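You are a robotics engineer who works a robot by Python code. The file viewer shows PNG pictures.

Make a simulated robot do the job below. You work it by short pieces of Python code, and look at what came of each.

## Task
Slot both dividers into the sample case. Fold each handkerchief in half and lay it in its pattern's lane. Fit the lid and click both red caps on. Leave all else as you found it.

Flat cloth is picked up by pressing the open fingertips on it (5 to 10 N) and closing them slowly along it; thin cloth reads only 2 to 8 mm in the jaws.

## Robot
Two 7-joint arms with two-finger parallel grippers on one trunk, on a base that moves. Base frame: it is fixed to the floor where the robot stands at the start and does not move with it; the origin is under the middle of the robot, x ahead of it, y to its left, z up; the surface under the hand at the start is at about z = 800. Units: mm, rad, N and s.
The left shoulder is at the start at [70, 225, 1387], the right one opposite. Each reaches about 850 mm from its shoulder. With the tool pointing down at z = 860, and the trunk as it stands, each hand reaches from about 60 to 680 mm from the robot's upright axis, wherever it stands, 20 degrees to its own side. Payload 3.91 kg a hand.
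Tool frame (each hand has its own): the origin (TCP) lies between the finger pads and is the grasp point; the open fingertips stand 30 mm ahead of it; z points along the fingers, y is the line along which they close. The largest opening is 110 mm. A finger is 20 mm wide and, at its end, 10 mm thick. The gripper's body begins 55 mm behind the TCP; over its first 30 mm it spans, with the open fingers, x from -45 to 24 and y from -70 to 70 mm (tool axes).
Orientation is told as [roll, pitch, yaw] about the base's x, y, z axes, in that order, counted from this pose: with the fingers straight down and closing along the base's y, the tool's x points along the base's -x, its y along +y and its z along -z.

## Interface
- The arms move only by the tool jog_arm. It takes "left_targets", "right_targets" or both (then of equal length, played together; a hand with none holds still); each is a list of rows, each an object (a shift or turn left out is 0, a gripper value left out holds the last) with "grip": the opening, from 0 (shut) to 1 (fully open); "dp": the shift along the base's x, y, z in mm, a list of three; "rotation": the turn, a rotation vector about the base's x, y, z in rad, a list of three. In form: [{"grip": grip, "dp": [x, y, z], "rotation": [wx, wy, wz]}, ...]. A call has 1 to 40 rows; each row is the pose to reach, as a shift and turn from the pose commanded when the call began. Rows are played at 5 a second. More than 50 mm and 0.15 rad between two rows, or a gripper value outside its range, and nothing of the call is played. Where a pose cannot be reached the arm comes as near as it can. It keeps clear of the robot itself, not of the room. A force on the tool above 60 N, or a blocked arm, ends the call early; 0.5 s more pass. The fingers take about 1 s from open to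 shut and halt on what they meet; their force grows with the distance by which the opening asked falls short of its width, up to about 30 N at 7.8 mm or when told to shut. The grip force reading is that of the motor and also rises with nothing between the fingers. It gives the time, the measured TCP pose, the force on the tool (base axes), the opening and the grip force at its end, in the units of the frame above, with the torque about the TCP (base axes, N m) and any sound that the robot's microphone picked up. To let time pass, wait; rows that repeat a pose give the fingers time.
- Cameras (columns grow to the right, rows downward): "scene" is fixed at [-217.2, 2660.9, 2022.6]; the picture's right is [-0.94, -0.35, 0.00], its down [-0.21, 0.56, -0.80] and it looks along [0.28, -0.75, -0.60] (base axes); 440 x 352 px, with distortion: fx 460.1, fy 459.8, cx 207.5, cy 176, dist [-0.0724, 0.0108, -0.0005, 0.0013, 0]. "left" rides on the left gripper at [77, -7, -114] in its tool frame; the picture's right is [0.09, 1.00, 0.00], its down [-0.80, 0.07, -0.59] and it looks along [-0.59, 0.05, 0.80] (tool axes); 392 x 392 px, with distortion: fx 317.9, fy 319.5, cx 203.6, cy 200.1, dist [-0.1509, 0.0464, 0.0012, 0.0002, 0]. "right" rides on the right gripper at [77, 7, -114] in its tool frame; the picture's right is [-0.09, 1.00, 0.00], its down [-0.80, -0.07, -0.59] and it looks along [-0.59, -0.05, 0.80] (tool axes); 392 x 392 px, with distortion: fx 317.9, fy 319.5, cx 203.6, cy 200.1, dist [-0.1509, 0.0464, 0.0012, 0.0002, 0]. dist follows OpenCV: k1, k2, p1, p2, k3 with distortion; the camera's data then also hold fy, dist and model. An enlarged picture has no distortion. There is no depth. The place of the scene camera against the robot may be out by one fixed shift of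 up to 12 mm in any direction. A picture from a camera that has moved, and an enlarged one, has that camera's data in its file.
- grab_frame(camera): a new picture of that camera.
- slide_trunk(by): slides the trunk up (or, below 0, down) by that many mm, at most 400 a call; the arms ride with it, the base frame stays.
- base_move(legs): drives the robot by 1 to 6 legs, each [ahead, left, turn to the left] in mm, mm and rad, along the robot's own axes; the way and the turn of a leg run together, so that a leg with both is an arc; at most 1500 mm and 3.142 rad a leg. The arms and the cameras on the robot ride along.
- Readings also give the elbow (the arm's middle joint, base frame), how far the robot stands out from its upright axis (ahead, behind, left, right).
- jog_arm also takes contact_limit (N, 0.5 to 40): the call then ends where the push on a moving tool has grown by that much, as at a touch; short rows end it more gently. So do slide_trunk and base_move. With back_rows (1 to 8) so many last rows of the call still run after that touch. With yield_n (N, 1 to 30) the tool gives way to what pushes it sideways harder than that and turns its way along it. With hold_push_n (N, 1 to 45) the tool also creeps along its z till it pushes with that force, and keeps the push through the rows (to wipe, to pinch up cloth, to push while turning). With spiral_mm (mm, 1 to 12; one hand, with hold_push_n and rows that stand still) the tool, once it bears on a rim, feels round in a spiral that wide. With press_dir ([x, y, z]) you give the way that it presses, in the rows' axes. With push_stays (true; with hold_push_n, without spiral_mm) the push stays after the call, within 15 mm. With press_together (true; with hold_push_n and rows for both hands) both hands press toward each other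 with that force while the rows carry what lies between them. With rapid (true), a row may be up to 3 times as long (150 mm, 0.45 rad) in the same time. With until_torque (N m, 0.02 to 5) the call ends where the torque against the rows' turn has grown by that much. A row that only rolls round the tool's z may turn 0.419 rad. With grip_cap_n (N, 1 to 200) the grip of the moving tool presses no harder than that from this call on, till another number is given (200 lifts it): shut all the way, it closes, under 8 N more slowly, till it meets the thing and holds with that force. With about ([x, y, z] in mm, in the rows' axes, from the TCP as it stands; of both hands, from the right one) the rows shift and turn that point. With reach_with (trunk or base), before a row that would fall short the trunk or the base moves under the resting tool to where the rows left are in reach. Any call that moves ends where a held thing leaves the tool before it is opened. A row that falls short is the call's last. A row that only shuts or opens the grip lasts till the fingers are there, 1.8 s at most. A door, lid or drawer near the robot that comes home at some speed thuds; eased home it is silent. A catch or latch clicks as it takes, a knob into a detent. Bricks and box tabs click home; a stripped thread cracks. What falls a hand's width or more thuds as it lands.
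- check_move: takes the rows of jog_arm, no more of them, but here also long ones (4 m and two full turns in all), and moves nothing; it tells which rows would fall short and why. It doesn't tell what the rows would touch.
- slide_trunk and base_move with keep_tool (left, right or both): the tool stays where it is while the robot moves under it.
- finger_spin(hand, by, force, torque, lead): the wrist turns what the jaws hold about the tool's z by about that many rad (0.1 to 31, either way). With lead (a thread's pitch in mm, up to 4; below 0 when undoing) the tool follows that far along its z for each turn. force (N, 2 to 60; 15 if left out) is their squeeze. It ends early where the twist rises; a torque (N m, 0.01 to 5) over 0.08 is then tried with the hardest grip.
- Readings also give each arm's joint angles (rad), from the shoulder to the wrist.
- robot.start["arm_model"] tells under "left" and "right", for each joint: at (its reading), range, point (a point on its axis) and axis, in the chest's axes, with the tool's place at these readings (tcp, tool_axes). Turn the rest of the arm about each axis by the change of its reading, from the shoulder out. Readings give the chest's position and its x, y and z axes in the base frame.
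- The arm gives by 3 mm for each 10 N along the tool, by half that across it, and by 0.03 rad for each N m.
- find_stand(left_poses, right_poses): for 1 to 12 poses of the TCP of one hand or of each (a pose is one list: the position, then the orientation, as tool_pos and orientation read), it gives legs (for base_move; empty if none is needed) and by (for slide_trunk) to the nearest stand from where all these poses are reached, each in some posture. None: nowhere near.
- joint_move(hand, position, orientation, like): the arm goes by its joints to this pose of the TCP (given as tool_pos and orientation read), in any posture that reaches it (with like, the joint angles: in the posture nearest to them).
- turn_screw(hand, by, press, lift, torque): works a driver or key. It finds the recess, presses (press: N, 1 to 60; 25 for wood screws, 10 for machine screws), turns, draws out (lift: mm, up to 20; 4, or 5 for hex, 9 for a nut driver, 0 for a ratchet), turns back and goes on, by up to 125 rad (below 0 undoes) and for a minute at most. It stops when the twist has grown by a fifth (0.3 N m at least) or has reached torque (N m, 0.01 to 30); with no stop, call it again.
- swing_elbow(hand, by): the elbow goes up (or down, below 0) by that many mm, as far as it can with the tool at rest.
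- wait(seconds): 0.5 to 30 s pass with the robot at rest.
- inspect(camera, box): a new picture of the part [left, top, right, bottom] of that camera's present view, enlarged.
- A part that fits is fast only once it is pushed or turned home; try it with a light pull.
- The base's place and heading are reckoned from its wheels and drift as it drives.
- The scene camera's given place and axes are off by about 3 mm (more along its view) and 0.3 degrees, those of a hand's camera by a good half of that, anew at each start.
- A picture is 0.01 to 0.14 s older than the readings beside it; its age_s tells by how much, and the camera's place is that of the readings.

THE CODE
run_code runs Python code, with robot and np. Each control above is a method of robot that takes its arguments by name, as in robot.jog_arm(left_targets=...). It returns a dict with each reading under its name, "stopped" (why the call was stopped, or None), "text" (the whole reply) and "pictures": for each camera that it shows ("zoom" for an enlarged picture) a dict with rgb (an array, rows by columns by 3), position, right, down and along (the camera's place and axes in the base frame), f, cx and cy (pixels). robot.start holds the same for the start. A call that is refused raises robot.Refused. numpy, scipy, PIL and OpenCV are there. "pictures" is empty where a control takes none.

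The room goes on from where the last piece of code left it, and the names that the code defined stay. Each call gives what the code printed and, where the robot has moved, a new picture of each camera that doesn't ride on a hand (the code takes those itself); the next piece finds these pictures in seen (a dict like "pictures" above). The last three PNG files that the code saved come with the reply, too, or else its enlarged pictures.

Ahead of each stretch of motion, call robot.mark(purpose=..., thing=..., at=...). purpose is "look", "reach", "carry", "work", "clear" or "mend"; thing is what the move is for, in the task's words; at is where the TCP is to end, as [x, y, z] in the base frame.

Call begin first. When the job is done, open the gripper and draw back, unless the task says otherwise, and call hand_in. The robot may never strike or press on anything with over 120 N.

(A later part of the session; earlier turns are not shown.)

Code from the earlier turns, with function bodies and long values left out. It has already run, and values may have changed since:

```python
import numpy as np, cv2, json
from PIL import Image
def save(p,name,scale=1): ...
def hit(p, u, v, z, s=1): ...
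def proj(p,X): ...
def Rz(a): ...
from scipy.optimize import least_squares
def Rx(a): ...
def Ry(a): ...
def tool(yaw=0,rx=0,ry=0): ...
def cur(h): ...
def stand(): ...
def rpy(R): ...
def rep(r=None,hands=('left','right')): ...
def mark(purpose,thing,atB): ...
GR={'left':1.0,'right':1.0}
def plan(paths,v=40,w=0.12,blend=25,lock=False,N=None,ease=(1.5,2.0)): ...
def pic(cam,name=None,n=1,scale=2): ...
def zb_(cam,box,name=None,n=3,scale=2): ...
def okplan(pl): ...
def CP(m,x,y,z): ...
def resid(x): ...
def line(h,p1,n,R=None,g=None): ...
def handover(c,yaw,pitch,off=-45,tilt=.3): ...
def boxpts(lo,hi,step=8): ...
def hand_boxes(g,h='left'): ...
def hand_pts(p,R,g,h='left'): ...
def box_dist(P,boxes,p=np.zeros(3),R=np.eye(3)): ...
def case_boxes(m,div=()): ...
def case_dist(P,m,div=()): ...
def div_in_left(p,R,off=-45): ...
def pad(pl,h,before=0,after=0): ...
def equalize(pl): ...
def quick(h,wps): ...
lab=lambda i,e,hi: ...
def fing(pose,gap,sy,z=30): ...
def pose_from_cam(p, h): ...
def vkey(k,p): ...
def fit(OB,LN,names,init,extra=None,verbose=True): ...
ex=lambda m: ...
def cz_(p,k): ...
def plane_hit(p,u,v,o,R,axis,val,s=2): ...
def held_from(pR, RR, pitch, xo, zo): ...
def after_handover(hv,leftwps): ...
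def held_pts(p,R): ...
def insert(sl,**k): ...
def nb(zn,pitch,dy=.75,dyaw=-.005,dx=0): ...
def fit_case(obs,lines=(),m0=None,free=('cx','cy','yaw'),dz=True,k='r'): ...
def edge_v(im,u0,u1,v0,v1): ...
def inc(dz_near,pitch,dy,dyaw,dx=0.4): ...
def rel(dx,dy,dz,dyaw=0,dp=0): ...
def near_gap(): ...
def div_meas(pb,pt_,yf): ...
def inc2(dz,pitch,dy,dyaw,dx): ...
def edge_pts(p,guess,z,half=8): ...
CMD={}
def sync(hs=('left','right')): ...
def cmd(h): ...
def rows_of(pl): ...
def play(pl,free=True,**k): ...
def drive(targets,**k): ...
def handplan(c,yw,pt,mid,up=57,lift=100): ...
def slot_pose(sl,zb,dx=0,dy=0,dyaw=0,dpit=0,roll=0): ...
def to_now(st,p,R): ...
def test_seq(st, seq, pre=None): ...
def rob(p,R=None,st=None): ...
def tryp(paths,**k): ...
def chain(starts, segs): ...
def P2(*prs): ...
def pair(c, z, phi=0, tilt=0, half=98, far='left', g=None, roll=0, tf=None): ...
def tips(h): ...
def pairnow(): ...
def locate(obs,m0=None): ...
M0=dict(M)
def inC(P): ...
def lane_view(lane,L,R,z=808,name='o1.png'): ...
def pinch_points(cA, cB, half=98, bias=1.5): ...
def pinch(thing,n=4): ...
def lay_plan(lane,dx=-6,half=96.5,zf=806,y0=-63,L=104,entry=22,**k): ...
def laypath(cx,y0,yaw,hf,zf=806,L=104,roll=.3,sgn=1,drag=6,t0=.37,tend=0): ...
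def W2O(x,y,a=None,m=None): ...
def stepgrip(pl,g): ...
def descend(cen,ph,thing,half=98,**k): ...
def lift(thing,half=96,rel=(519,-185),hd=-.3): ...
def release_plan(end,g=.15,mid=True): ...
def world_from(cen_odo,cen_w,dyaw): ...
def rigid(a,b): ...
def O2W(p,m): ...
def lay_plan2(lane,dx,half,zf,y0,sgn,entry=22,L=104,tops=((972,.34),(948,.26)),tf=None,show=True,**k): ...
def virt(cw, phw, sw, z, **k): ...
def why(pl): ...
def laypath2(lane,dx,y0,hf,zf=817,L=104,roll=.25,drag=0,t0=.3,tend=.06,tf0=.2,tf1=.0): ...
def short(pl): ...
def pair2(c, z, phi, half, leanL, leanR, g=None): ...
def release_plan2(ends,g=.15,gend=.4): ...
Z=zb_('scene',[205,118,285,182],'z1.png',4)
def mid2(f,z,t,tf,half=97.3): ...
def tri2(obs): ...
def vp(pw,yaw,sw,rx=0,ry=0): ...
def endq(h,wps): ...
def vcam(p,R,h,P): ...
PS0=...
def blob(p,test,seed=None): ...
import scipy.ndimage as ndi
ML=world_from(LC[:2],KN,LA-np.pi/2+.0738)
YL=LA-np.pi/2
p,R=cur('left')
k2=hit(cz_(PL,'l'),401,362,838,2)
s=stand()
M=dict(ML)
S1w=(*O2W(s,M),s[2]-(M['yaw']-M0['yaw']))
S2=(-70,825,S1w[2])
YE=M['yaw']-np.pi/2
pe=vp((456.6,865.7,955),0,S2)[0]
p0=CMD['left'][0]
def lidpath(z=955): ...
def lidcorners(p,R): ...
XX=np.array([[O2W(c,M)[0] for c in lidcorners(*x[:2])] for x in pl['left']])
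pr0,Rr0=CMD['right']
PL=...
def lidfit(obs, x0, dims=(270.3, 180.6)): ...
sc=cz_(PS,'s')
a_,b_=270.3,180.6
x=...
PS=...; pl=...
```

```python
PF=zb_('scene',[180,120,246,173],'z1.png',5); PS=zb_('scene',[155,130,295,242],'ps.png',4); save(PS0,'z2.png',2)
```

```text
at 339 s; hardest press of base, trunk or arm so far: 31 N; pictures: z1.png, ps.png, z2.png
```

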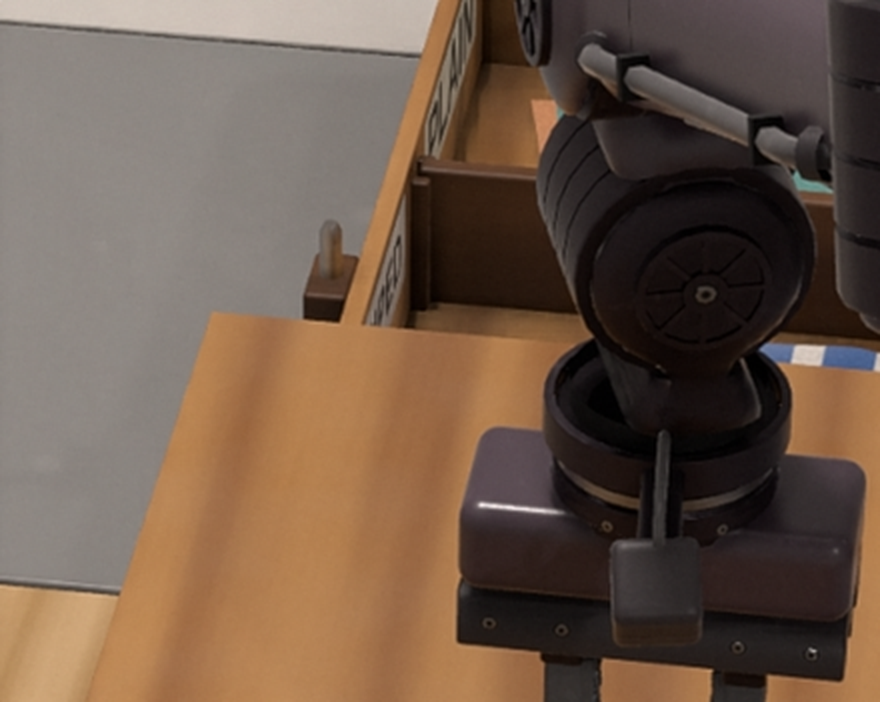

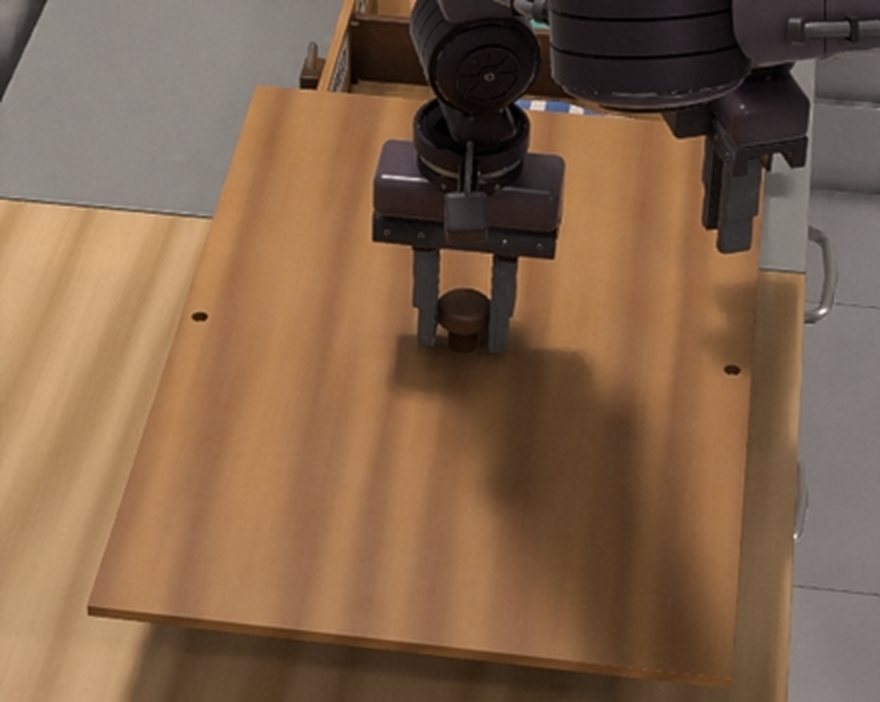

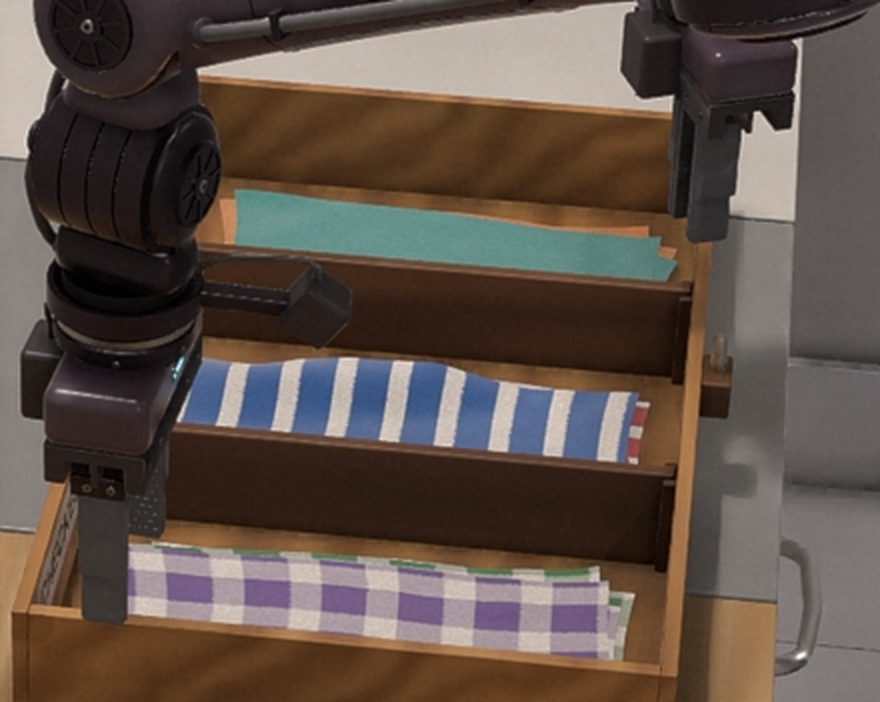

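```python
sc=cz_(PS,'s')
x=lidfit([(sc,256,85,(a_,b_,0)),(sc,88,607,(-a_,b_,0)),(sc,731,683,(-a_,-b_,0)),(sc,200,316.5,(0,168.6,0)),(sc,732,370,(0,-168.6,0))],[474,1249,919,0,0,-1.583])
print('by arm',O2W(cur('left')[0],M))
pf,pz,p0_=cz_(PF,'s'),cz_(Z,'s'),cz_(PS0,'s')
print('far peg',hit(pf,331,271,869.5,2).round(1),'model',CP(M0,168.5,0,69.5).round(1),plane_hit(pf,331,224,np.zeros(3),np.eye(3),1,863.7).round(1),'dia',np.linalg.norm(hit(pf,320,250,880,2)-hit(pf,342,250,880,2)))
print('near peg',hit(pz,790,318,869.5,2).round(1),hit(p0_,718,370,869.5,2).round(1),'model',CP(M0,-168.5,0,69.5).round(1))
R=Rz(x[5])@Ry(x[4])@Rx(x[3]); low=min((x[:3]+R@[sx*a_,sy*b_,-6])[2] for sx in (0,1) for sy in (-1,1)); print('lowest leading underside',low)
if low>903:
    s=stand(); dW=np.array([456.6,865.7])-x[:2]; tw=np.array(O2W(s,M))+dW; print(tw)
    tw[0]=min(tw[0],-68); t=W2O(*tw)
    tg=W2O(456.6,865.7); mark('carry','lid',[tg[0],tg[1],955]); r=drive([(t[0],t[1],s[2])]); rep()
    PS=zb_('scene',[175,95,305,199],'ps.png',4); PR=pic('right','pr.png',3)
```

```text
lid [ 470.5 1246.3  918. ] [ 0.01 -0.01 -1.58] res [ 0.2 -1.2 -0.4  0.4  0.2 -1.5  0.1  0.7 -0.1  1.6]
by arm [ 473.17 1249.21]
far peg [625.9 861.3 869.5] model [625.1 863.7 869.4] [625.4 863.7 890.6] dia 7.800398959640642
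near peg [288.  867.5 869.5] [288.7 868.6 869.5] model [288.1 867.7 869.4]
lowest leading underside 910.449793093499
[-67.34 827.84]
t 342.1 stopped: None stand [-59.07, 841.015, -0.393] chest z 1325.6
  left [472.1, 835.8, 955.8] [0.002, 0.002, -1.668] gap 33.2 gf 30.2 F [0.1, 0.3, -6.3] T [-0.17, -0.07, -0.06] q [1.61, 0.68, -1.98, 1.63, -1.19, 0.0, 1.24]
  right [311.3, 785.8, 1006.4] [0.005, 0.004, 0.304] gap 16.2 gf 0.1 F [-1.4, -0.1, -3.7] T [0.05, -0.33, 0.04] q [1.72, -0.08, -1.88, 1.66, -1.23, 0.12, 2.61]
  > hardest press of base, trunk or arm so far: 31 N
  > stops so far: 4
at 342 s; hardest press of base, trunk or arm so far: 31 N; pictures: scene, ps.png, pr.png
```

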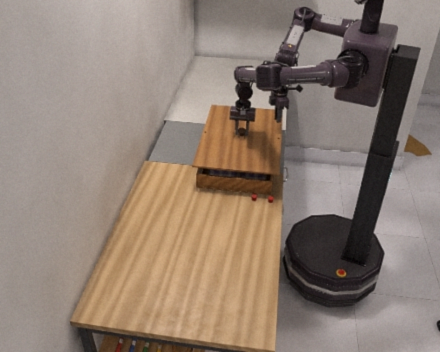

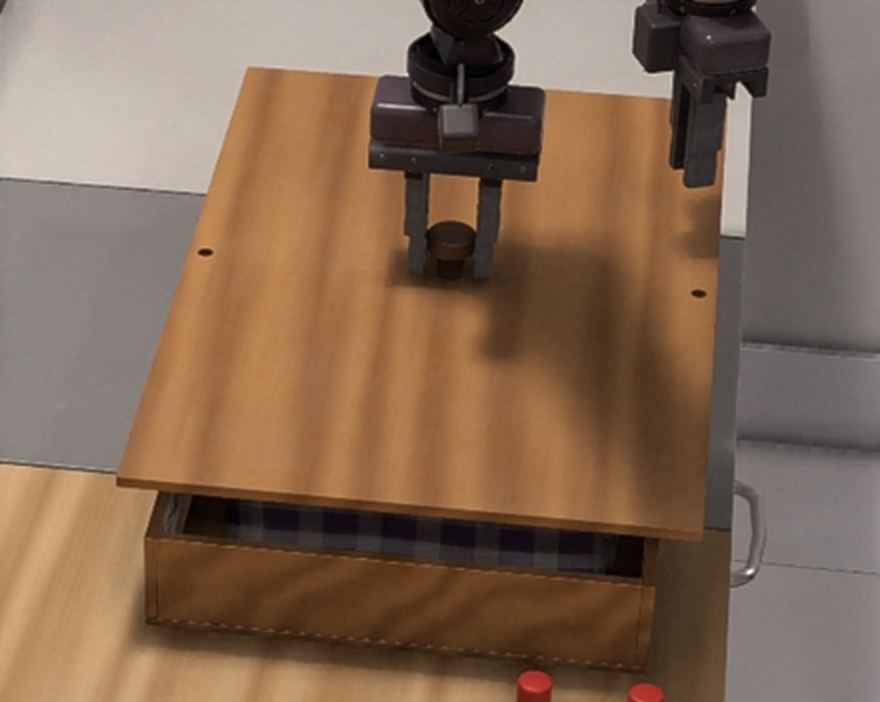

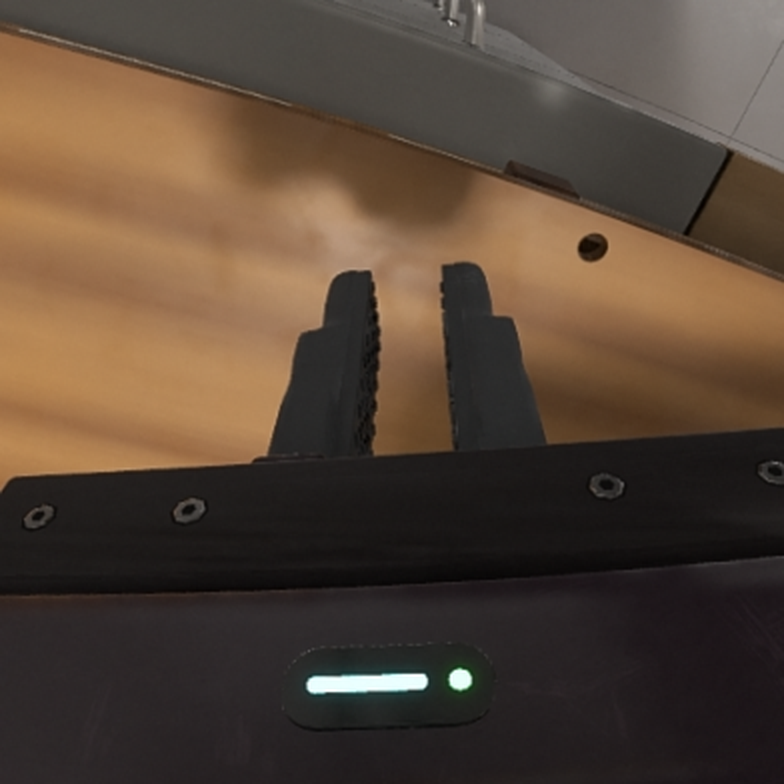

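```python
def zc(cam,u,v,w=66,n=4):
    W_,H_=(440,352) if cam=='scene' else (392,392); h=w*H_/W_
    l=int(round(min(max(u-w/2,0),W_-w))); t=int(round(min(max(v-h/2,0),H_-h)))
    return zb_(cam,[l,t,l+int(w),t+int(round(h))],None,n)
def mosaic(ps,name,crop=None,sc=1):
    ims=[p['rgb'] for p in ps]
    im=Image.fromarray(np.hstack(ims)); im.resize((int(im.width*sc),int(im.height*sc)),Image.LANCZOS).save(name)
SA=zb_('scene',[185,100,255,156],None,5); SB=zb_('scene',[240,105,310,161],None,5); SC=zb_('scene',[180,150,250,206],None,5); SD=zb_('scene',[235,155,305,211],None,5)
im=Image.fromarray(np.vstack([np.hstack([SA['rgb'],SB['rgb']]),np.hstack([SC['rgb'],SD['rgb']])])); im.resize((1760,1408),Image.LANCZOS).save('z1.png')
RA=zb_('right',[245,70,315,140],'z2.png',5)
```

```text
at 342 s; hardest press of base, trunk or arm so far: 31 N; pictures: z1.png, z2.png
```

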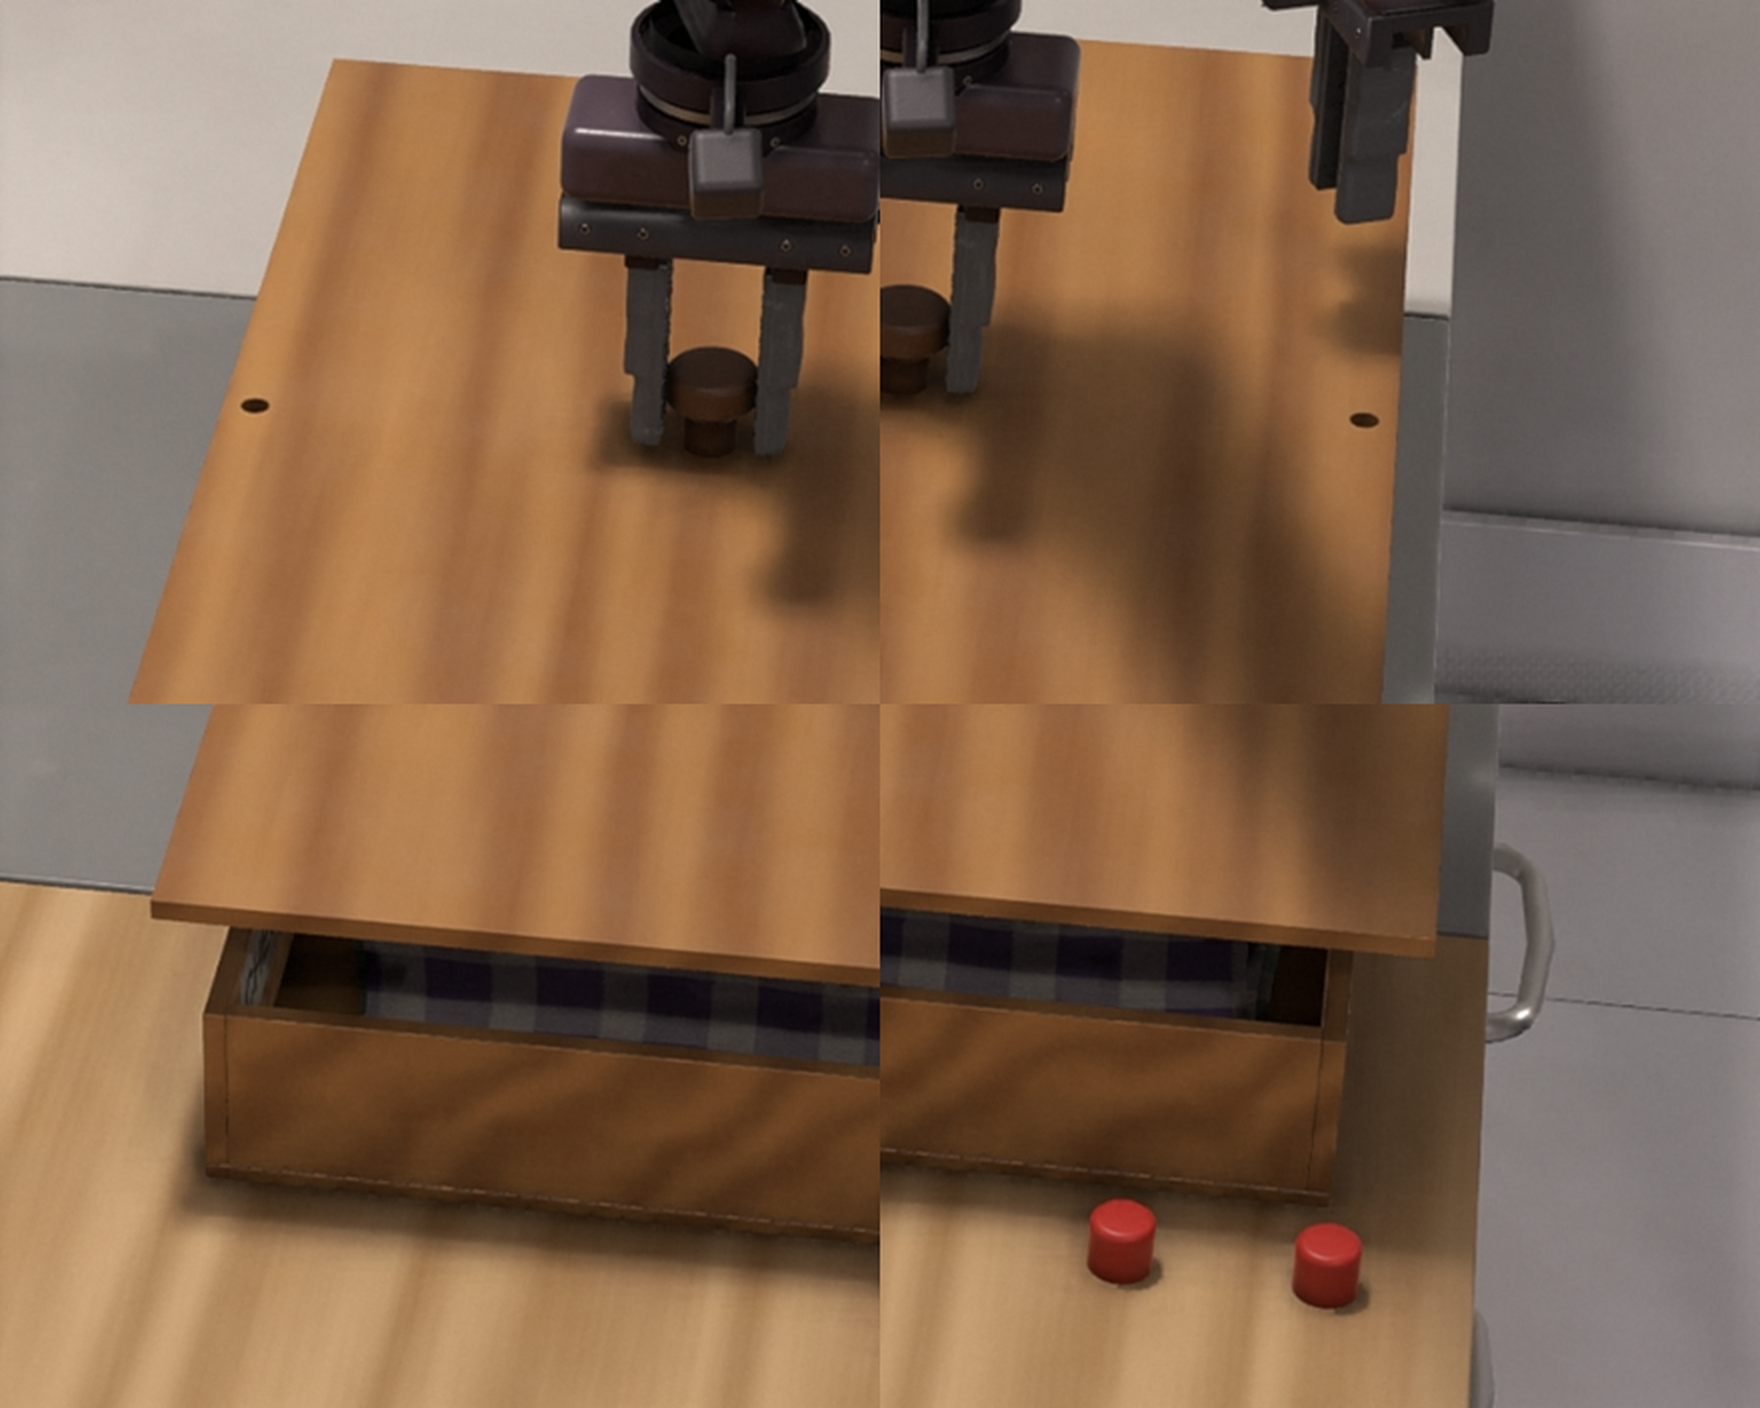

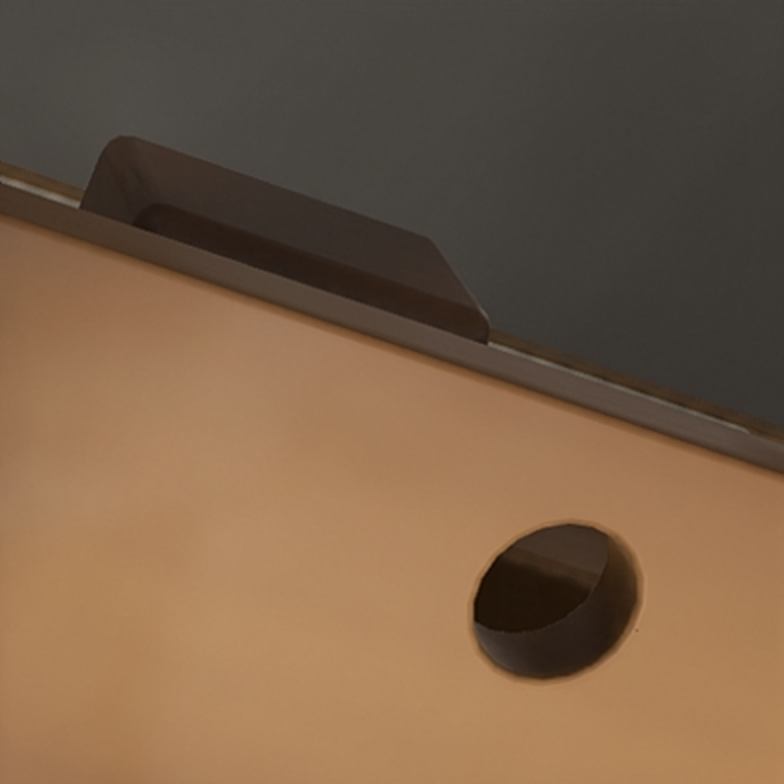

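```python
sa,sb,sc_,sd,ra=[cz_(q,'s') for q in (SA,SB,SC,SD)]+[cz_(RA,'r')]
x=lidfit([(sa,333,58,(a_,b_,0)),(sc_,151,197,(-a_,b_,0)),(sd,556,234,(-a_,-b_,0)),(sa,255,405.5,(0,168.6,0)),(sb,484,420,(0,-168.6,0))],[456,865,919,0,0,-1.583])
o0=CP(M0,0,0,0); R0_=Rz(M0['yaw']); inc0=lambda P:R0_.T@(np.array(P)-o0)
print('case corners',inc0(hit(sc_,204,310,869.45,2)).round(1),inc0(hit(sd,465,337,869.45,2)).round(1))
for z in (918,919.8,921.5):
    print(z,'holes',inc0(hit(sa,255,405.5,z,2)).round(1),inc0(hit(sb,484,420,z,2)).round(1),'corners',inc0(hit(sa,333,58,z,2)).round(1),inc0(hit(sc_,151,197,z,2)).round(1),inc0(hit(sd,556,234,z,2)).round(1))
print('right cam (case frame of M)')
for z in (918,919.8,921.5): print(z,inC(hit(ra,557,601,z,2)).round(1))
print('block top front',inC(hit(ra,140,207,869.5,2)).round(1),inC(hit(ra,490,320,869.5,2)).round(1))
for z in (849.5,853): print('block bottom front',inC(hit(ra,112,135,z,2)).round(1),inC(hit(ra,432,237,z,2)).round(1))
print('hole dia',np.linalg.norm(hit(ra,472,610,919.8,2)-hit(ra,641,592,919.8,2)))
print('left tcp',inC(cur('left')[0]).round(1))
pr_=cz_(PR,'r'); print('edge',inC(hit(pr_,0,33,919.8,2)).round(1),inC(hit(pr_,783,283,919.8,2)).round(1),inC(hit(ra,0,220,919.8,2)).round(1),inC(hit(ra,783,472,919.8,2)).round(1))
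```

```text
lid [453.6 870.3 918.7] [ 0.   -0.   -1.58] res [-0.2  0.8  0.  -0.2 -0.1  0.9  0.3 -0.5  0.  -1. ]
case corners [160.3 270.3  69.5] [-159.   269.5   69.5]
918 holes [165.8   3.8 118.1] [-171.7    3.1  118.1] corners [ 178.9 -269.5  118.1] [176.5 275.4 118.1] [-184.6  273.7  118.1]
919.8 holes [165.3   6.7 119.9] [-171.7    6.   119.9] corners [ 178.4 -266.2  119.9] [176.  277.9 119.9] [-184.5  276.2  119.9]
921.5 holes [164.8   9.5 121.6] [-171.6    8.8  121.6] corners [ 177.9 -263.   121.6] [175.5 280.2 121.6] [-184.5  278.5  121.6]
right cam (case frame of M)
918 [-169.1    1.7  118. ]
919.8 [-169.6    0.9  119.8]
921.5 [-170.1    0.2  121.5]
block top front [-173.   -22.2   69.5] [-173.4    6.8   69.5]
block bottom front [-173.   -21.5   49.5] [-173.6    6.5   49.5]
block bottom front [-173.7  -22.4   53. ] [-174.3    5.4   53. ]
hole dia 10.81899735028409
left tcp [ -1.    2.7 155.8]
edge [-180.7 -198.8  119.8] [-181.5   75.4  119.8] [-181.   -42.7  119.8] [-181.7   10.5  119.8]
at 342 s; hardest press of base, trunk or arm so far: 31 N; pictures: none, as the robot has not moved
```

```python
p,R=cur('left'); sync(['left'])
d=Rz(M['yaw'])@[3.7,-8.2,0]; Rl=tool(rpy(R)[2]-.0025)
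pl=plan({'left':[(p+d*.9+[0,0,-10],Rl),(np.array([*(p+d)[:2],937.0]),Rl)]},v=7,blend=5,ease=(1.5,2))
mark('carry','lid',[*(p+d)[:2],911]); play(pl,free=False); rep(hands=('left',))
SA=zb_('scene',[185,100,255,156],None,5); SB=zb_('scene',[240,105,310,161],None,5)
Image.fromarray(np.hstack([SA['rgb'],SB['rgb']])).resize((1760,704),Image.LANCZOS).save('z1.png')
RA=zb_('right',[245,70,315,140],'z2.png',5)
```

```text
track left [-0.3  1.6  0.1] [-0. -2.  2.]
t 343.4 stopped: None stand [-59.07, 841.015, -0.393] chest z 1325.6
  left [474.8, 828.9, 937.1] [0.002, 0.0, -1.668] gap 33.2 gf 30.2 F [-0.6, 1.7, -4.4] T [-0.38, -0.14, 0.09] q [1.57, 0.64, -1.98, 1.58, -1.16, -0.01, 1.23]
  > left joints allow a turn about the tool's z of: [4.363, -1.92]
  > hardest press of base, trunk or arm so far: 31 N
  > stops so far: 4
at 343 s; hardest press of base, trunk or arm so far: 31 N; pictures: scene, z1.png, z2.png
```

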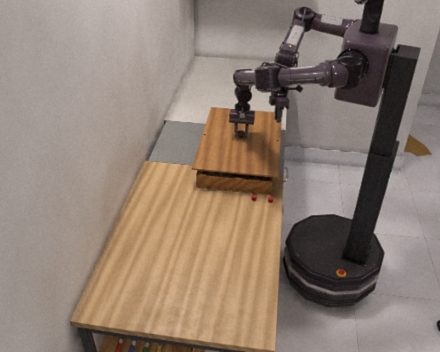

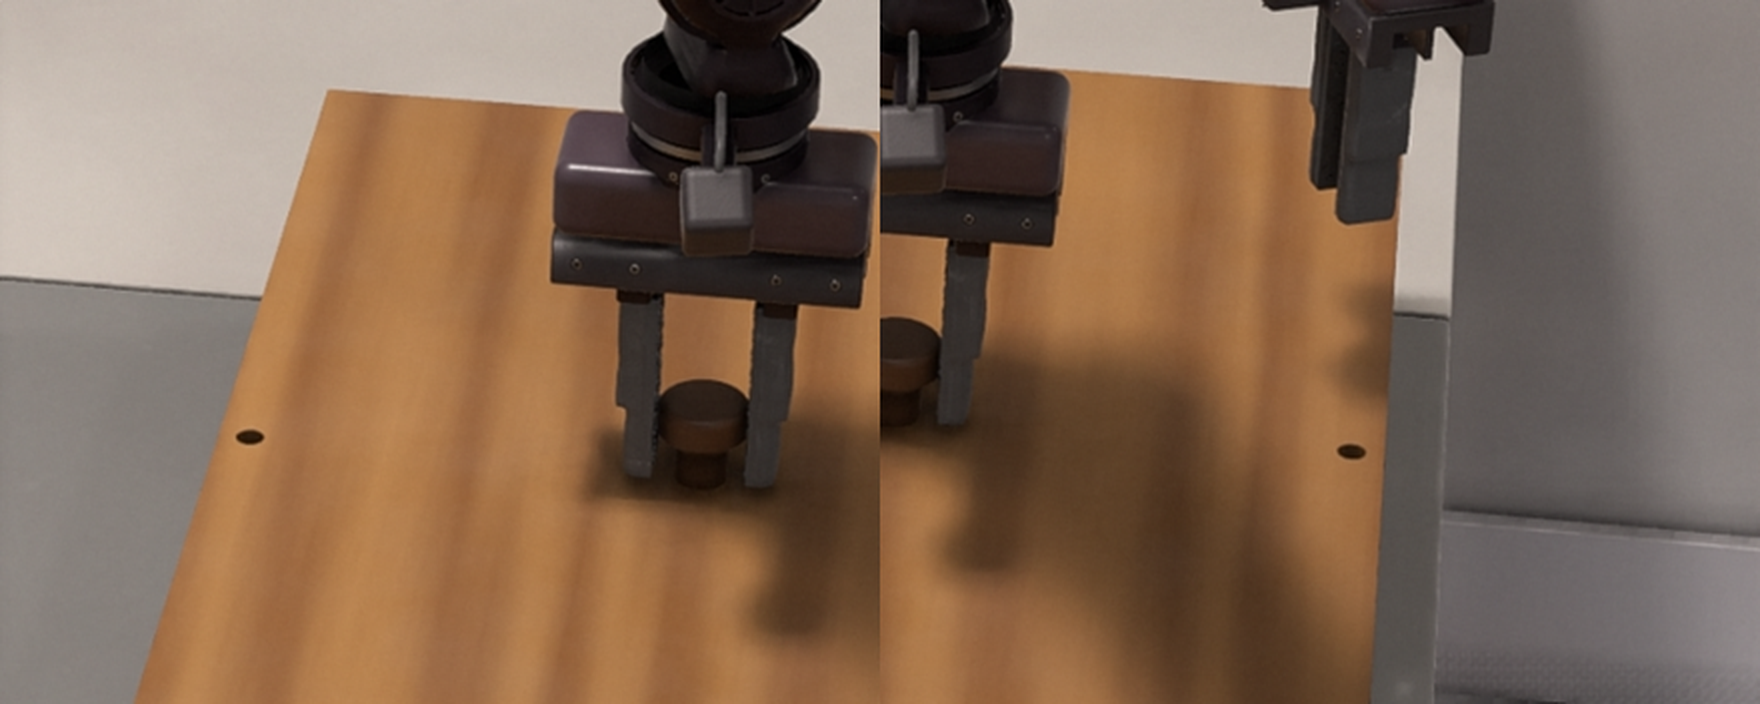

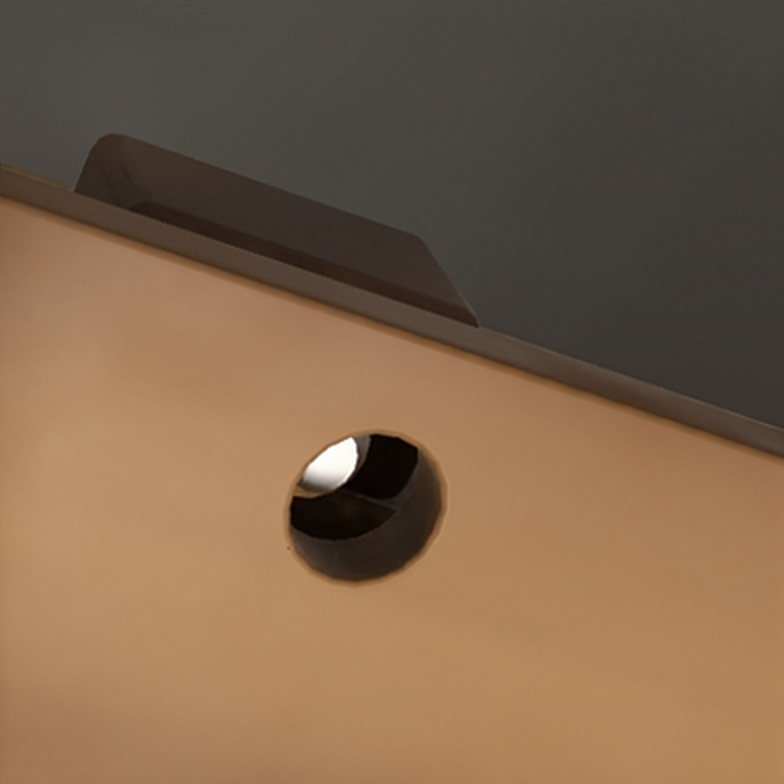

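```python
sa,sb,ra=cz_(SA,'s'),cz_(SB,'s'),cz_(RA,'r')
hn=inC(hit(ra,365,507,901.1,2)); print('hole',hn.round(1))
for z in (890.5,892,893.5): print(z,'peg',inC(hit(ra,325,463,z,2)).round(1))
print('block bottom front',inC(hit(ra,103,133,849.5,2)).round(1),inC(hit(ra,421,236,849.5,2)).round(1))
for z in (901.1,902.3): print(z,'holes',inc0(hit(sa,250,437,z,2)).round(1),inc0(hit(sb,1351.5-880,451.5,z,2)).round(1),inc0(hit(sa,328,89,z,2)).round(1))
```

```text
hole [-166.2   -6.   101.1]
890.5 peg [-165.2   -6.5   90.5]
892 peg [-165.6   -7.    92. ]
893.5 peg [-166.    -7.5   93.5]
block bottom front [-173.   -21.3   49.5] [-173.5    6.6   49.5]
901.1 holes [168.5  -1.1 101.2] [-168.6   -1.8  101.2] [ 181.6 -274.2  101.2]
902.3 holes [168.2   0.8 102.4] [-168.5    0.2  102.4] [ 181.3 -272.   102.4]
at 343 s; hardest press of base, trunk or arm so far: 31 N; pictures: none, as the robot has not moved
```

```python
pc,Rc=CMD['left']; tgt=np.array([pc[0]+.2,pc[1]+.3,910.5])
pl={'left':[(pc+(tgt-pc)*f,Rc,0.) for f in (.08,.2,.33,.48,.64,.8,.93,1.)]}
mark('carry','lid',tgt); r=play(pl,free=False,contact_limit=7); rep(hands=('left',))
PS=zb_('scene',[175,105,305,209],'ps.png',4); RA=zb_('right',[235,60,315,140],'z2.png',4)
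```

```text
track left [-0.3  0.8  1.5] [-0. -2.  2.]
t 345.4 stopped: None stand [-59.07, 841.015, -0.393] chest z 1325.7
  left [475.0, 828.4, 912.0] [0.002, 0.0, -1.668] gap 33.2 gf 29.9 F [-0.2, 0.0, -3.0] T [-0.02, 0.11, -0.06] q [1.52, 0.62, -1.99, 1.52, -1.12, -0.03, 1.21]
  > left joints allow a turn about the tool's z of: [4.363, -1.92]
  > hardest press of base, trunk or arm so far: 31 N
  > stops so far: 4
at 345 s; hardest press of base, trunk or arm so far: 31 N; pictures: scene, ps.png, z2.png
```

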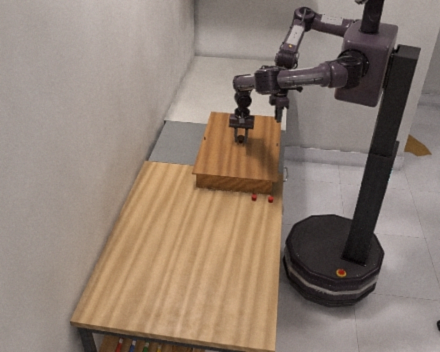

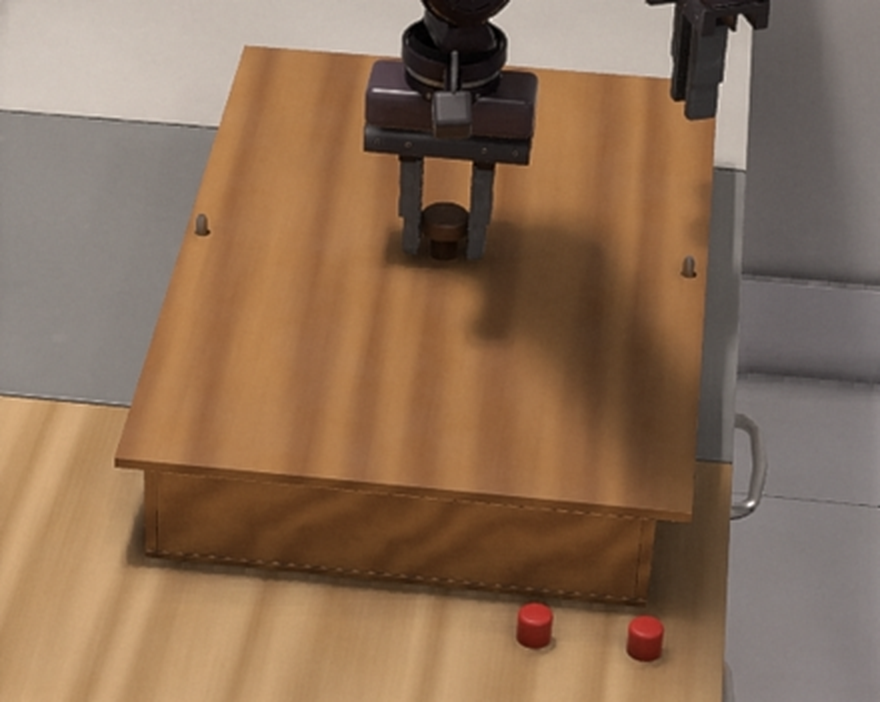

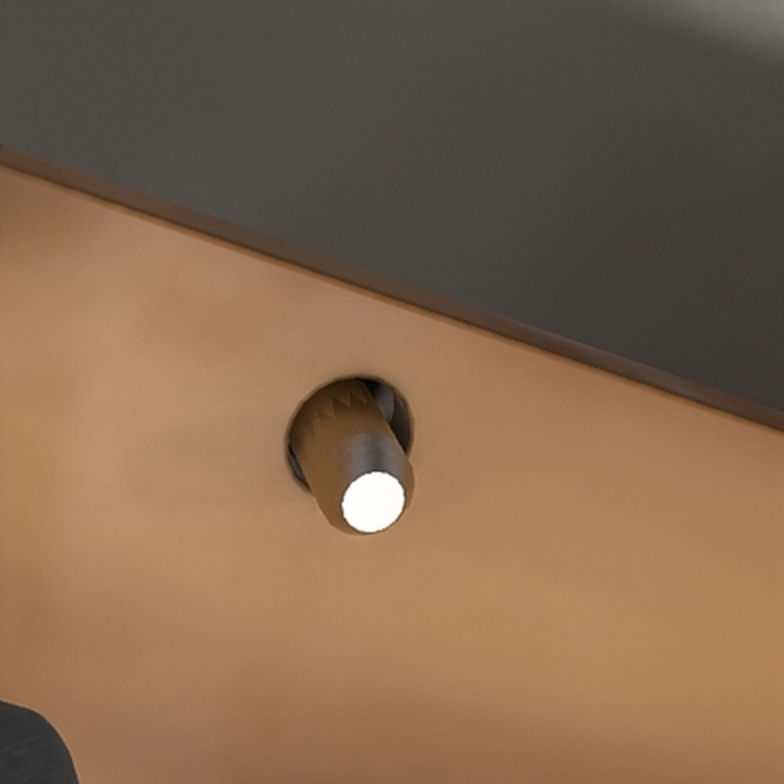

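```python
pk=cur('left')[0]; npeg=hit(cz_(RA,'r'),373,501,892,2); print('near peg',inC(npeg).round(1),'tcp',inC(pk).round(1))
M=dict(M); cc=CP(M,2.8,-6.2,0); M['cx'],M['cy']=cc[0],cc[1]
CAPS=[np.array([*W2O(368,1176.4),0]),np.array([*W2O(299.8,1179.2),0])]; YC=rpy(CMD['left'][1])[2]
sync(['left']); pk=CMD['left'][0]; Rk=tool(YC); pr0,Rr0=CMD['right']
G0=dict(GR); GR['left']=.4
c_=CAPS[0]; pl=plan({'left':[(pk+[0,0,48],Rk,.4),(np.array([*(pk[:2]*.15+c_[:2]*.85),945]),Rk),(c_+[0,0,905],Rk)],'right':[(pr0+Rz(M['yaw'])@[-55,-170,0],Rr0)]},v=34,blend=25,ease=(2,2.5)); GR.update(G0)
pl['left']=[CMD['left']+(.4,)]+pl['left']; pl['right']=[CMD['right']+(.15,)]+pl['right']
print(np.array([inC(x[0])-[0,0,30] for x in pl['left']]).round().T)
if okplan(pl):
    mark('reach','red cap',c_+[0,0,835]); play(pl); rep()
    PS=zb_('scene',[175,105,305,209],'ps.png',4); PL=pic('left','pl.png',3)
```

```text
near peg [-165.9   -7.4   92. ] tcp [  2.6  -4.4 112. ]
[[ -0.  -0.  -0.  -8. -17. -26. -35. -44. -53. -62. -71. -80. -87. -91. -92.]
 [  2.   2.   3.  26.  57.  87. 117. 148. 178. 208. 239. 268. 291. 305. 310.]
 [ 82.  90. 114. 129. 127. 125. 123. 122. 120. 118. 116. 109.  91.  79.  75.]]
   track left [-0.3  0.3 -1. ] [0. 0. 2.]
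   track right [-0.6  0.6  0.1] [-2. -1.  2.]
t 349.1 stopped: None stand [-59.07, 841.015, -0.393] chest z 1326.4
  left [411.9, 1143.7, 904.0] [0.0, 0.0, -1.668] gap 44.2 gf 0.0 F [0.3, -0.8, 2.7] T [0.07, -0.09, 0.04] q [1.58, 1.6, -2.13, 1.86, -1.04, -0.15, 0.52]
  right [240.0, 622.3, 1006.5] [0.003, 0.004, 0.306] gap 16.2 gf 0.0 F [-2.3, 1.6, -0.9] T [-0.16, -0.25, 0.08] q [1.78, 0.51, -2.0, 2.11, -1.2, 0.0, 2.44]
  > left joints allow a turn about the tool's z of: [3.491, -2.443]
  > right joints allow a turn about the tool's z of: [0.524, -5.585]
  > hardest press of base, trunk or arm so far: 31 N
  > stops so far: 4
at 349 s; hardest press of base, trunk or arm so far: 31 N; pictures: scene, ps.png, pl.png
```

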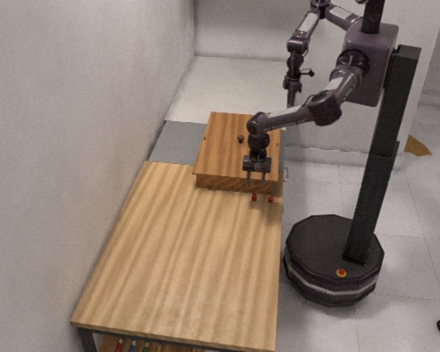

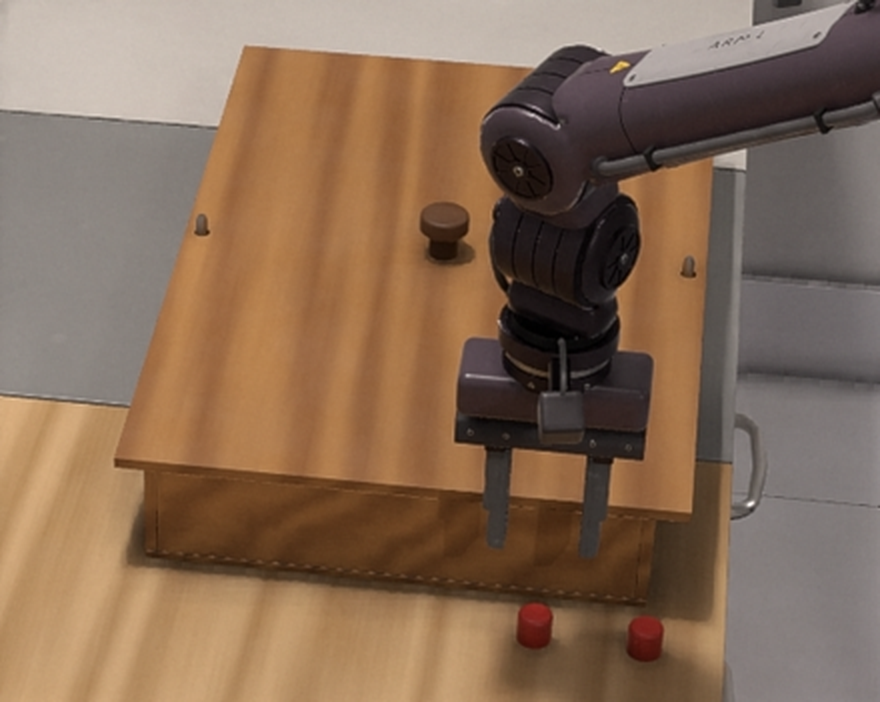

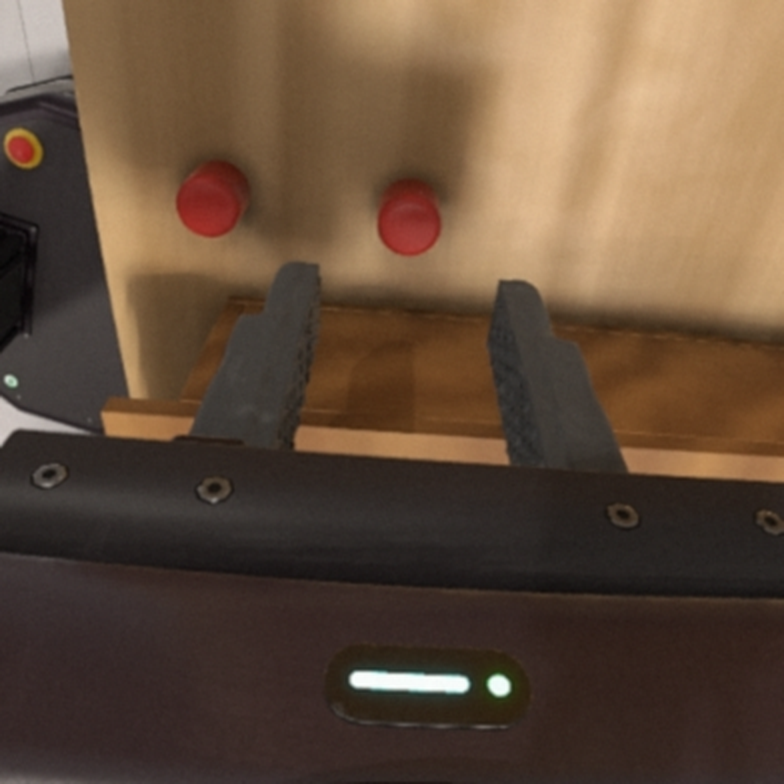

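```python
def redmask(p):
    im=ndi.gaussian_filter(p['rgb'].astype(float),(1,1,0)); m=(im[...,0]>2.3*im[...,1])&(im[...,0]>25)
    m=ndi.binary_opening(m,iterations=2); lb,n=ndi.label(m); k=1+np.argmax(ndi.sum(m,lb,range(1,n+1))); return ndi.binary_fill_holes(lb==k)
def cyl_pts(c,r,h,R=np.eye(3),f=1.8):
    t=np.linspace(0,2*np.pi,72,endpoint=False); rings=[(r,0),(r,h-f),(r-f*.3,h-f*.3),(r-f,h)]
    return np.vstack([np.stack([rr*np.cos(t),rr*np.sin(t),np.full_like(t,z)],1) for rr,z in rings])@R.T+c
def capfit(p,c0,r0=11.1,h0=18,free=(0,1,3,4),dirs=None,name=None):
    m=redmask(p); ys,xs=np.nonzero(m); Q=np.stack([xs,ys],1).astype(float)
    an=np.linspace(0,2*np.pi,36,endpoint=False) if dirs is None else np.array(dirs); Dv=np.stack([np.cos(an),np.sin(an)],1); sup=(Q@Dv.T).max(0)+.5
    x0=np.array([*c0,r0,h0],float)
    def full(x): y=x0.copy(); y[list(free)]=x; return y
    def res(x): y=full(x); return (proj(p,cyl_pts(y[:3],y[3],y[4]))@Dv.T).max(0)-sup
    r=least_squares(res,x0[list(free)],loss='soft_l1',diff_step=None,x_scale=1); y=full(r.x); print('cap',y.round(2),'rms px',np.sqrt(np.mean(r.fun**2)).round(2))
    if name:
        im=p['rgb'].copy(); hull=cv2.convexHull(proj(p,cyl_pts(y[:3],y[3],y[4])).astype(np.float32)); cv2.polylines(im,[np.round(hull).astype(np.int32)],True,(0,255,0),1); Image.fromarray(im).resize((784,784),Image.LANCZOS).save(name)
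    return y
A=cz_(zb_('left',[172,76,238,142],None,4),'l'); B=cz_(zb_('left',[74,66,140,132],None,4),'l')
y1=capfit(A,(*CAPS[0][:2],800),name='z1.png'); y2=capfit(B,(*CAPS[1][:2],800),name='z2.png'); print(CAPS)
```

```text
cap [ 412.17 1147.42  800.     10.36   21.16] rms px 3.06
cap [ 345.03 1155.14  800.     10.55   19.9 ] rms px 3.91
[array([ 412.22, 1143.49,    0.  ]), array([ 344.47, 1151.87,    0.  ])]
at 349 s; hardest press of base, trunk or arm so far: 31 N; pictures: z1.png, z2.png
```

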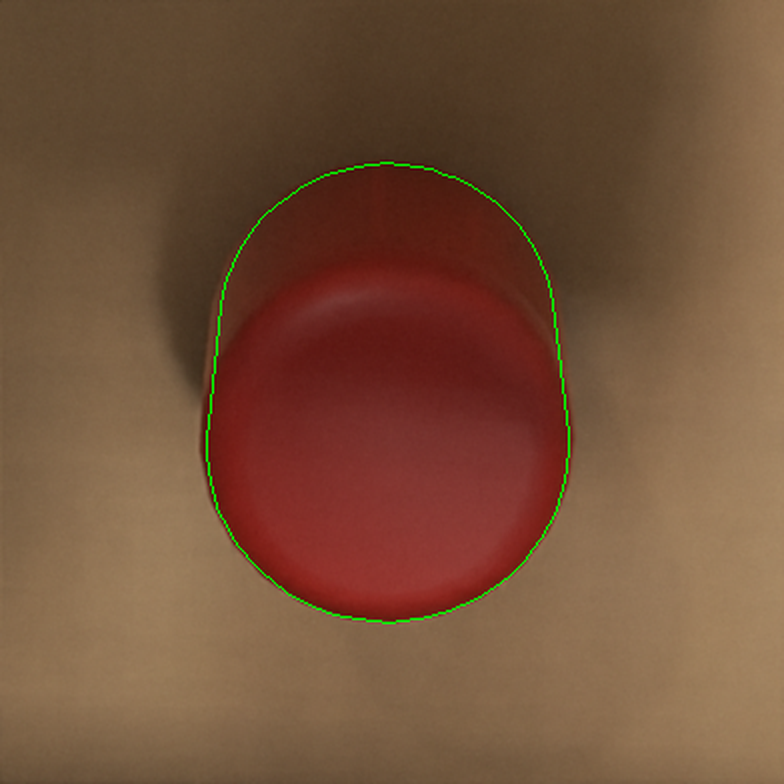

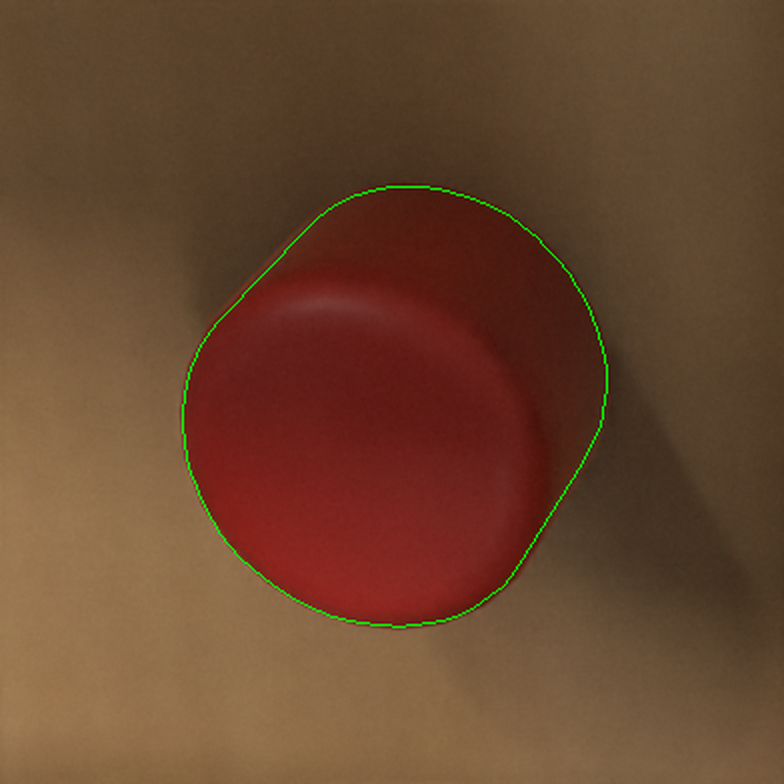

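```python
CAPS=[np.array([412.2,1147.2,0]),np.array([345.0,1155.0,0])]; c_=CAPS[0]
pl=plan({'left':[(c_+[0,0,865],Rk),(c_+[0,0,834.5],Rk)]},v=18,blend=12,ease=(1.5,3))
if okplan(pl):
    mark('reach','red cap',pl['left'][-1][0]); play(pl); rep(hands=('left',))
    A=cz_(zb_('left',[168,115,238,185],'z1.png',3),'l'); y=capfit(A,(*c_[:2],800),free=(0,1,3,4))
    p,R=cur('left'); print('in tool',(R.T@(y[:3]-p)).round(1))
```

```text
track left [-0.1  0.1 -1.1] [-2.  2. -7.]
t 351.4 stopped: None stand [-59.07, 841.015, -0.393] chest z 1326.3
  left [412.1, 1147.3, 833.4] [-0.002, -0.002, -1.677] gap 44.2 gf 0.1 F [-0.1, 0.5, 4.7] T [-0.28, -0.1, 0.05] q [1.4, 1.43, -2.21, 1.7, -0.77, -0.12, 0.52]
  > left joints allow a turn about the tool's z of: [3.491, -2.443]
  > hardest press of base, trunk or arm so far: 31 N
  > stops so far: 4
cap [ 412.2  1147.52  800.     10.47   19.19] rms px 7.81
in tool [ 0.3  0.2 33.4]
at 351 s; hardest press of base, trunk or arm so far: 31 N; pictures: scene, z1.png
```

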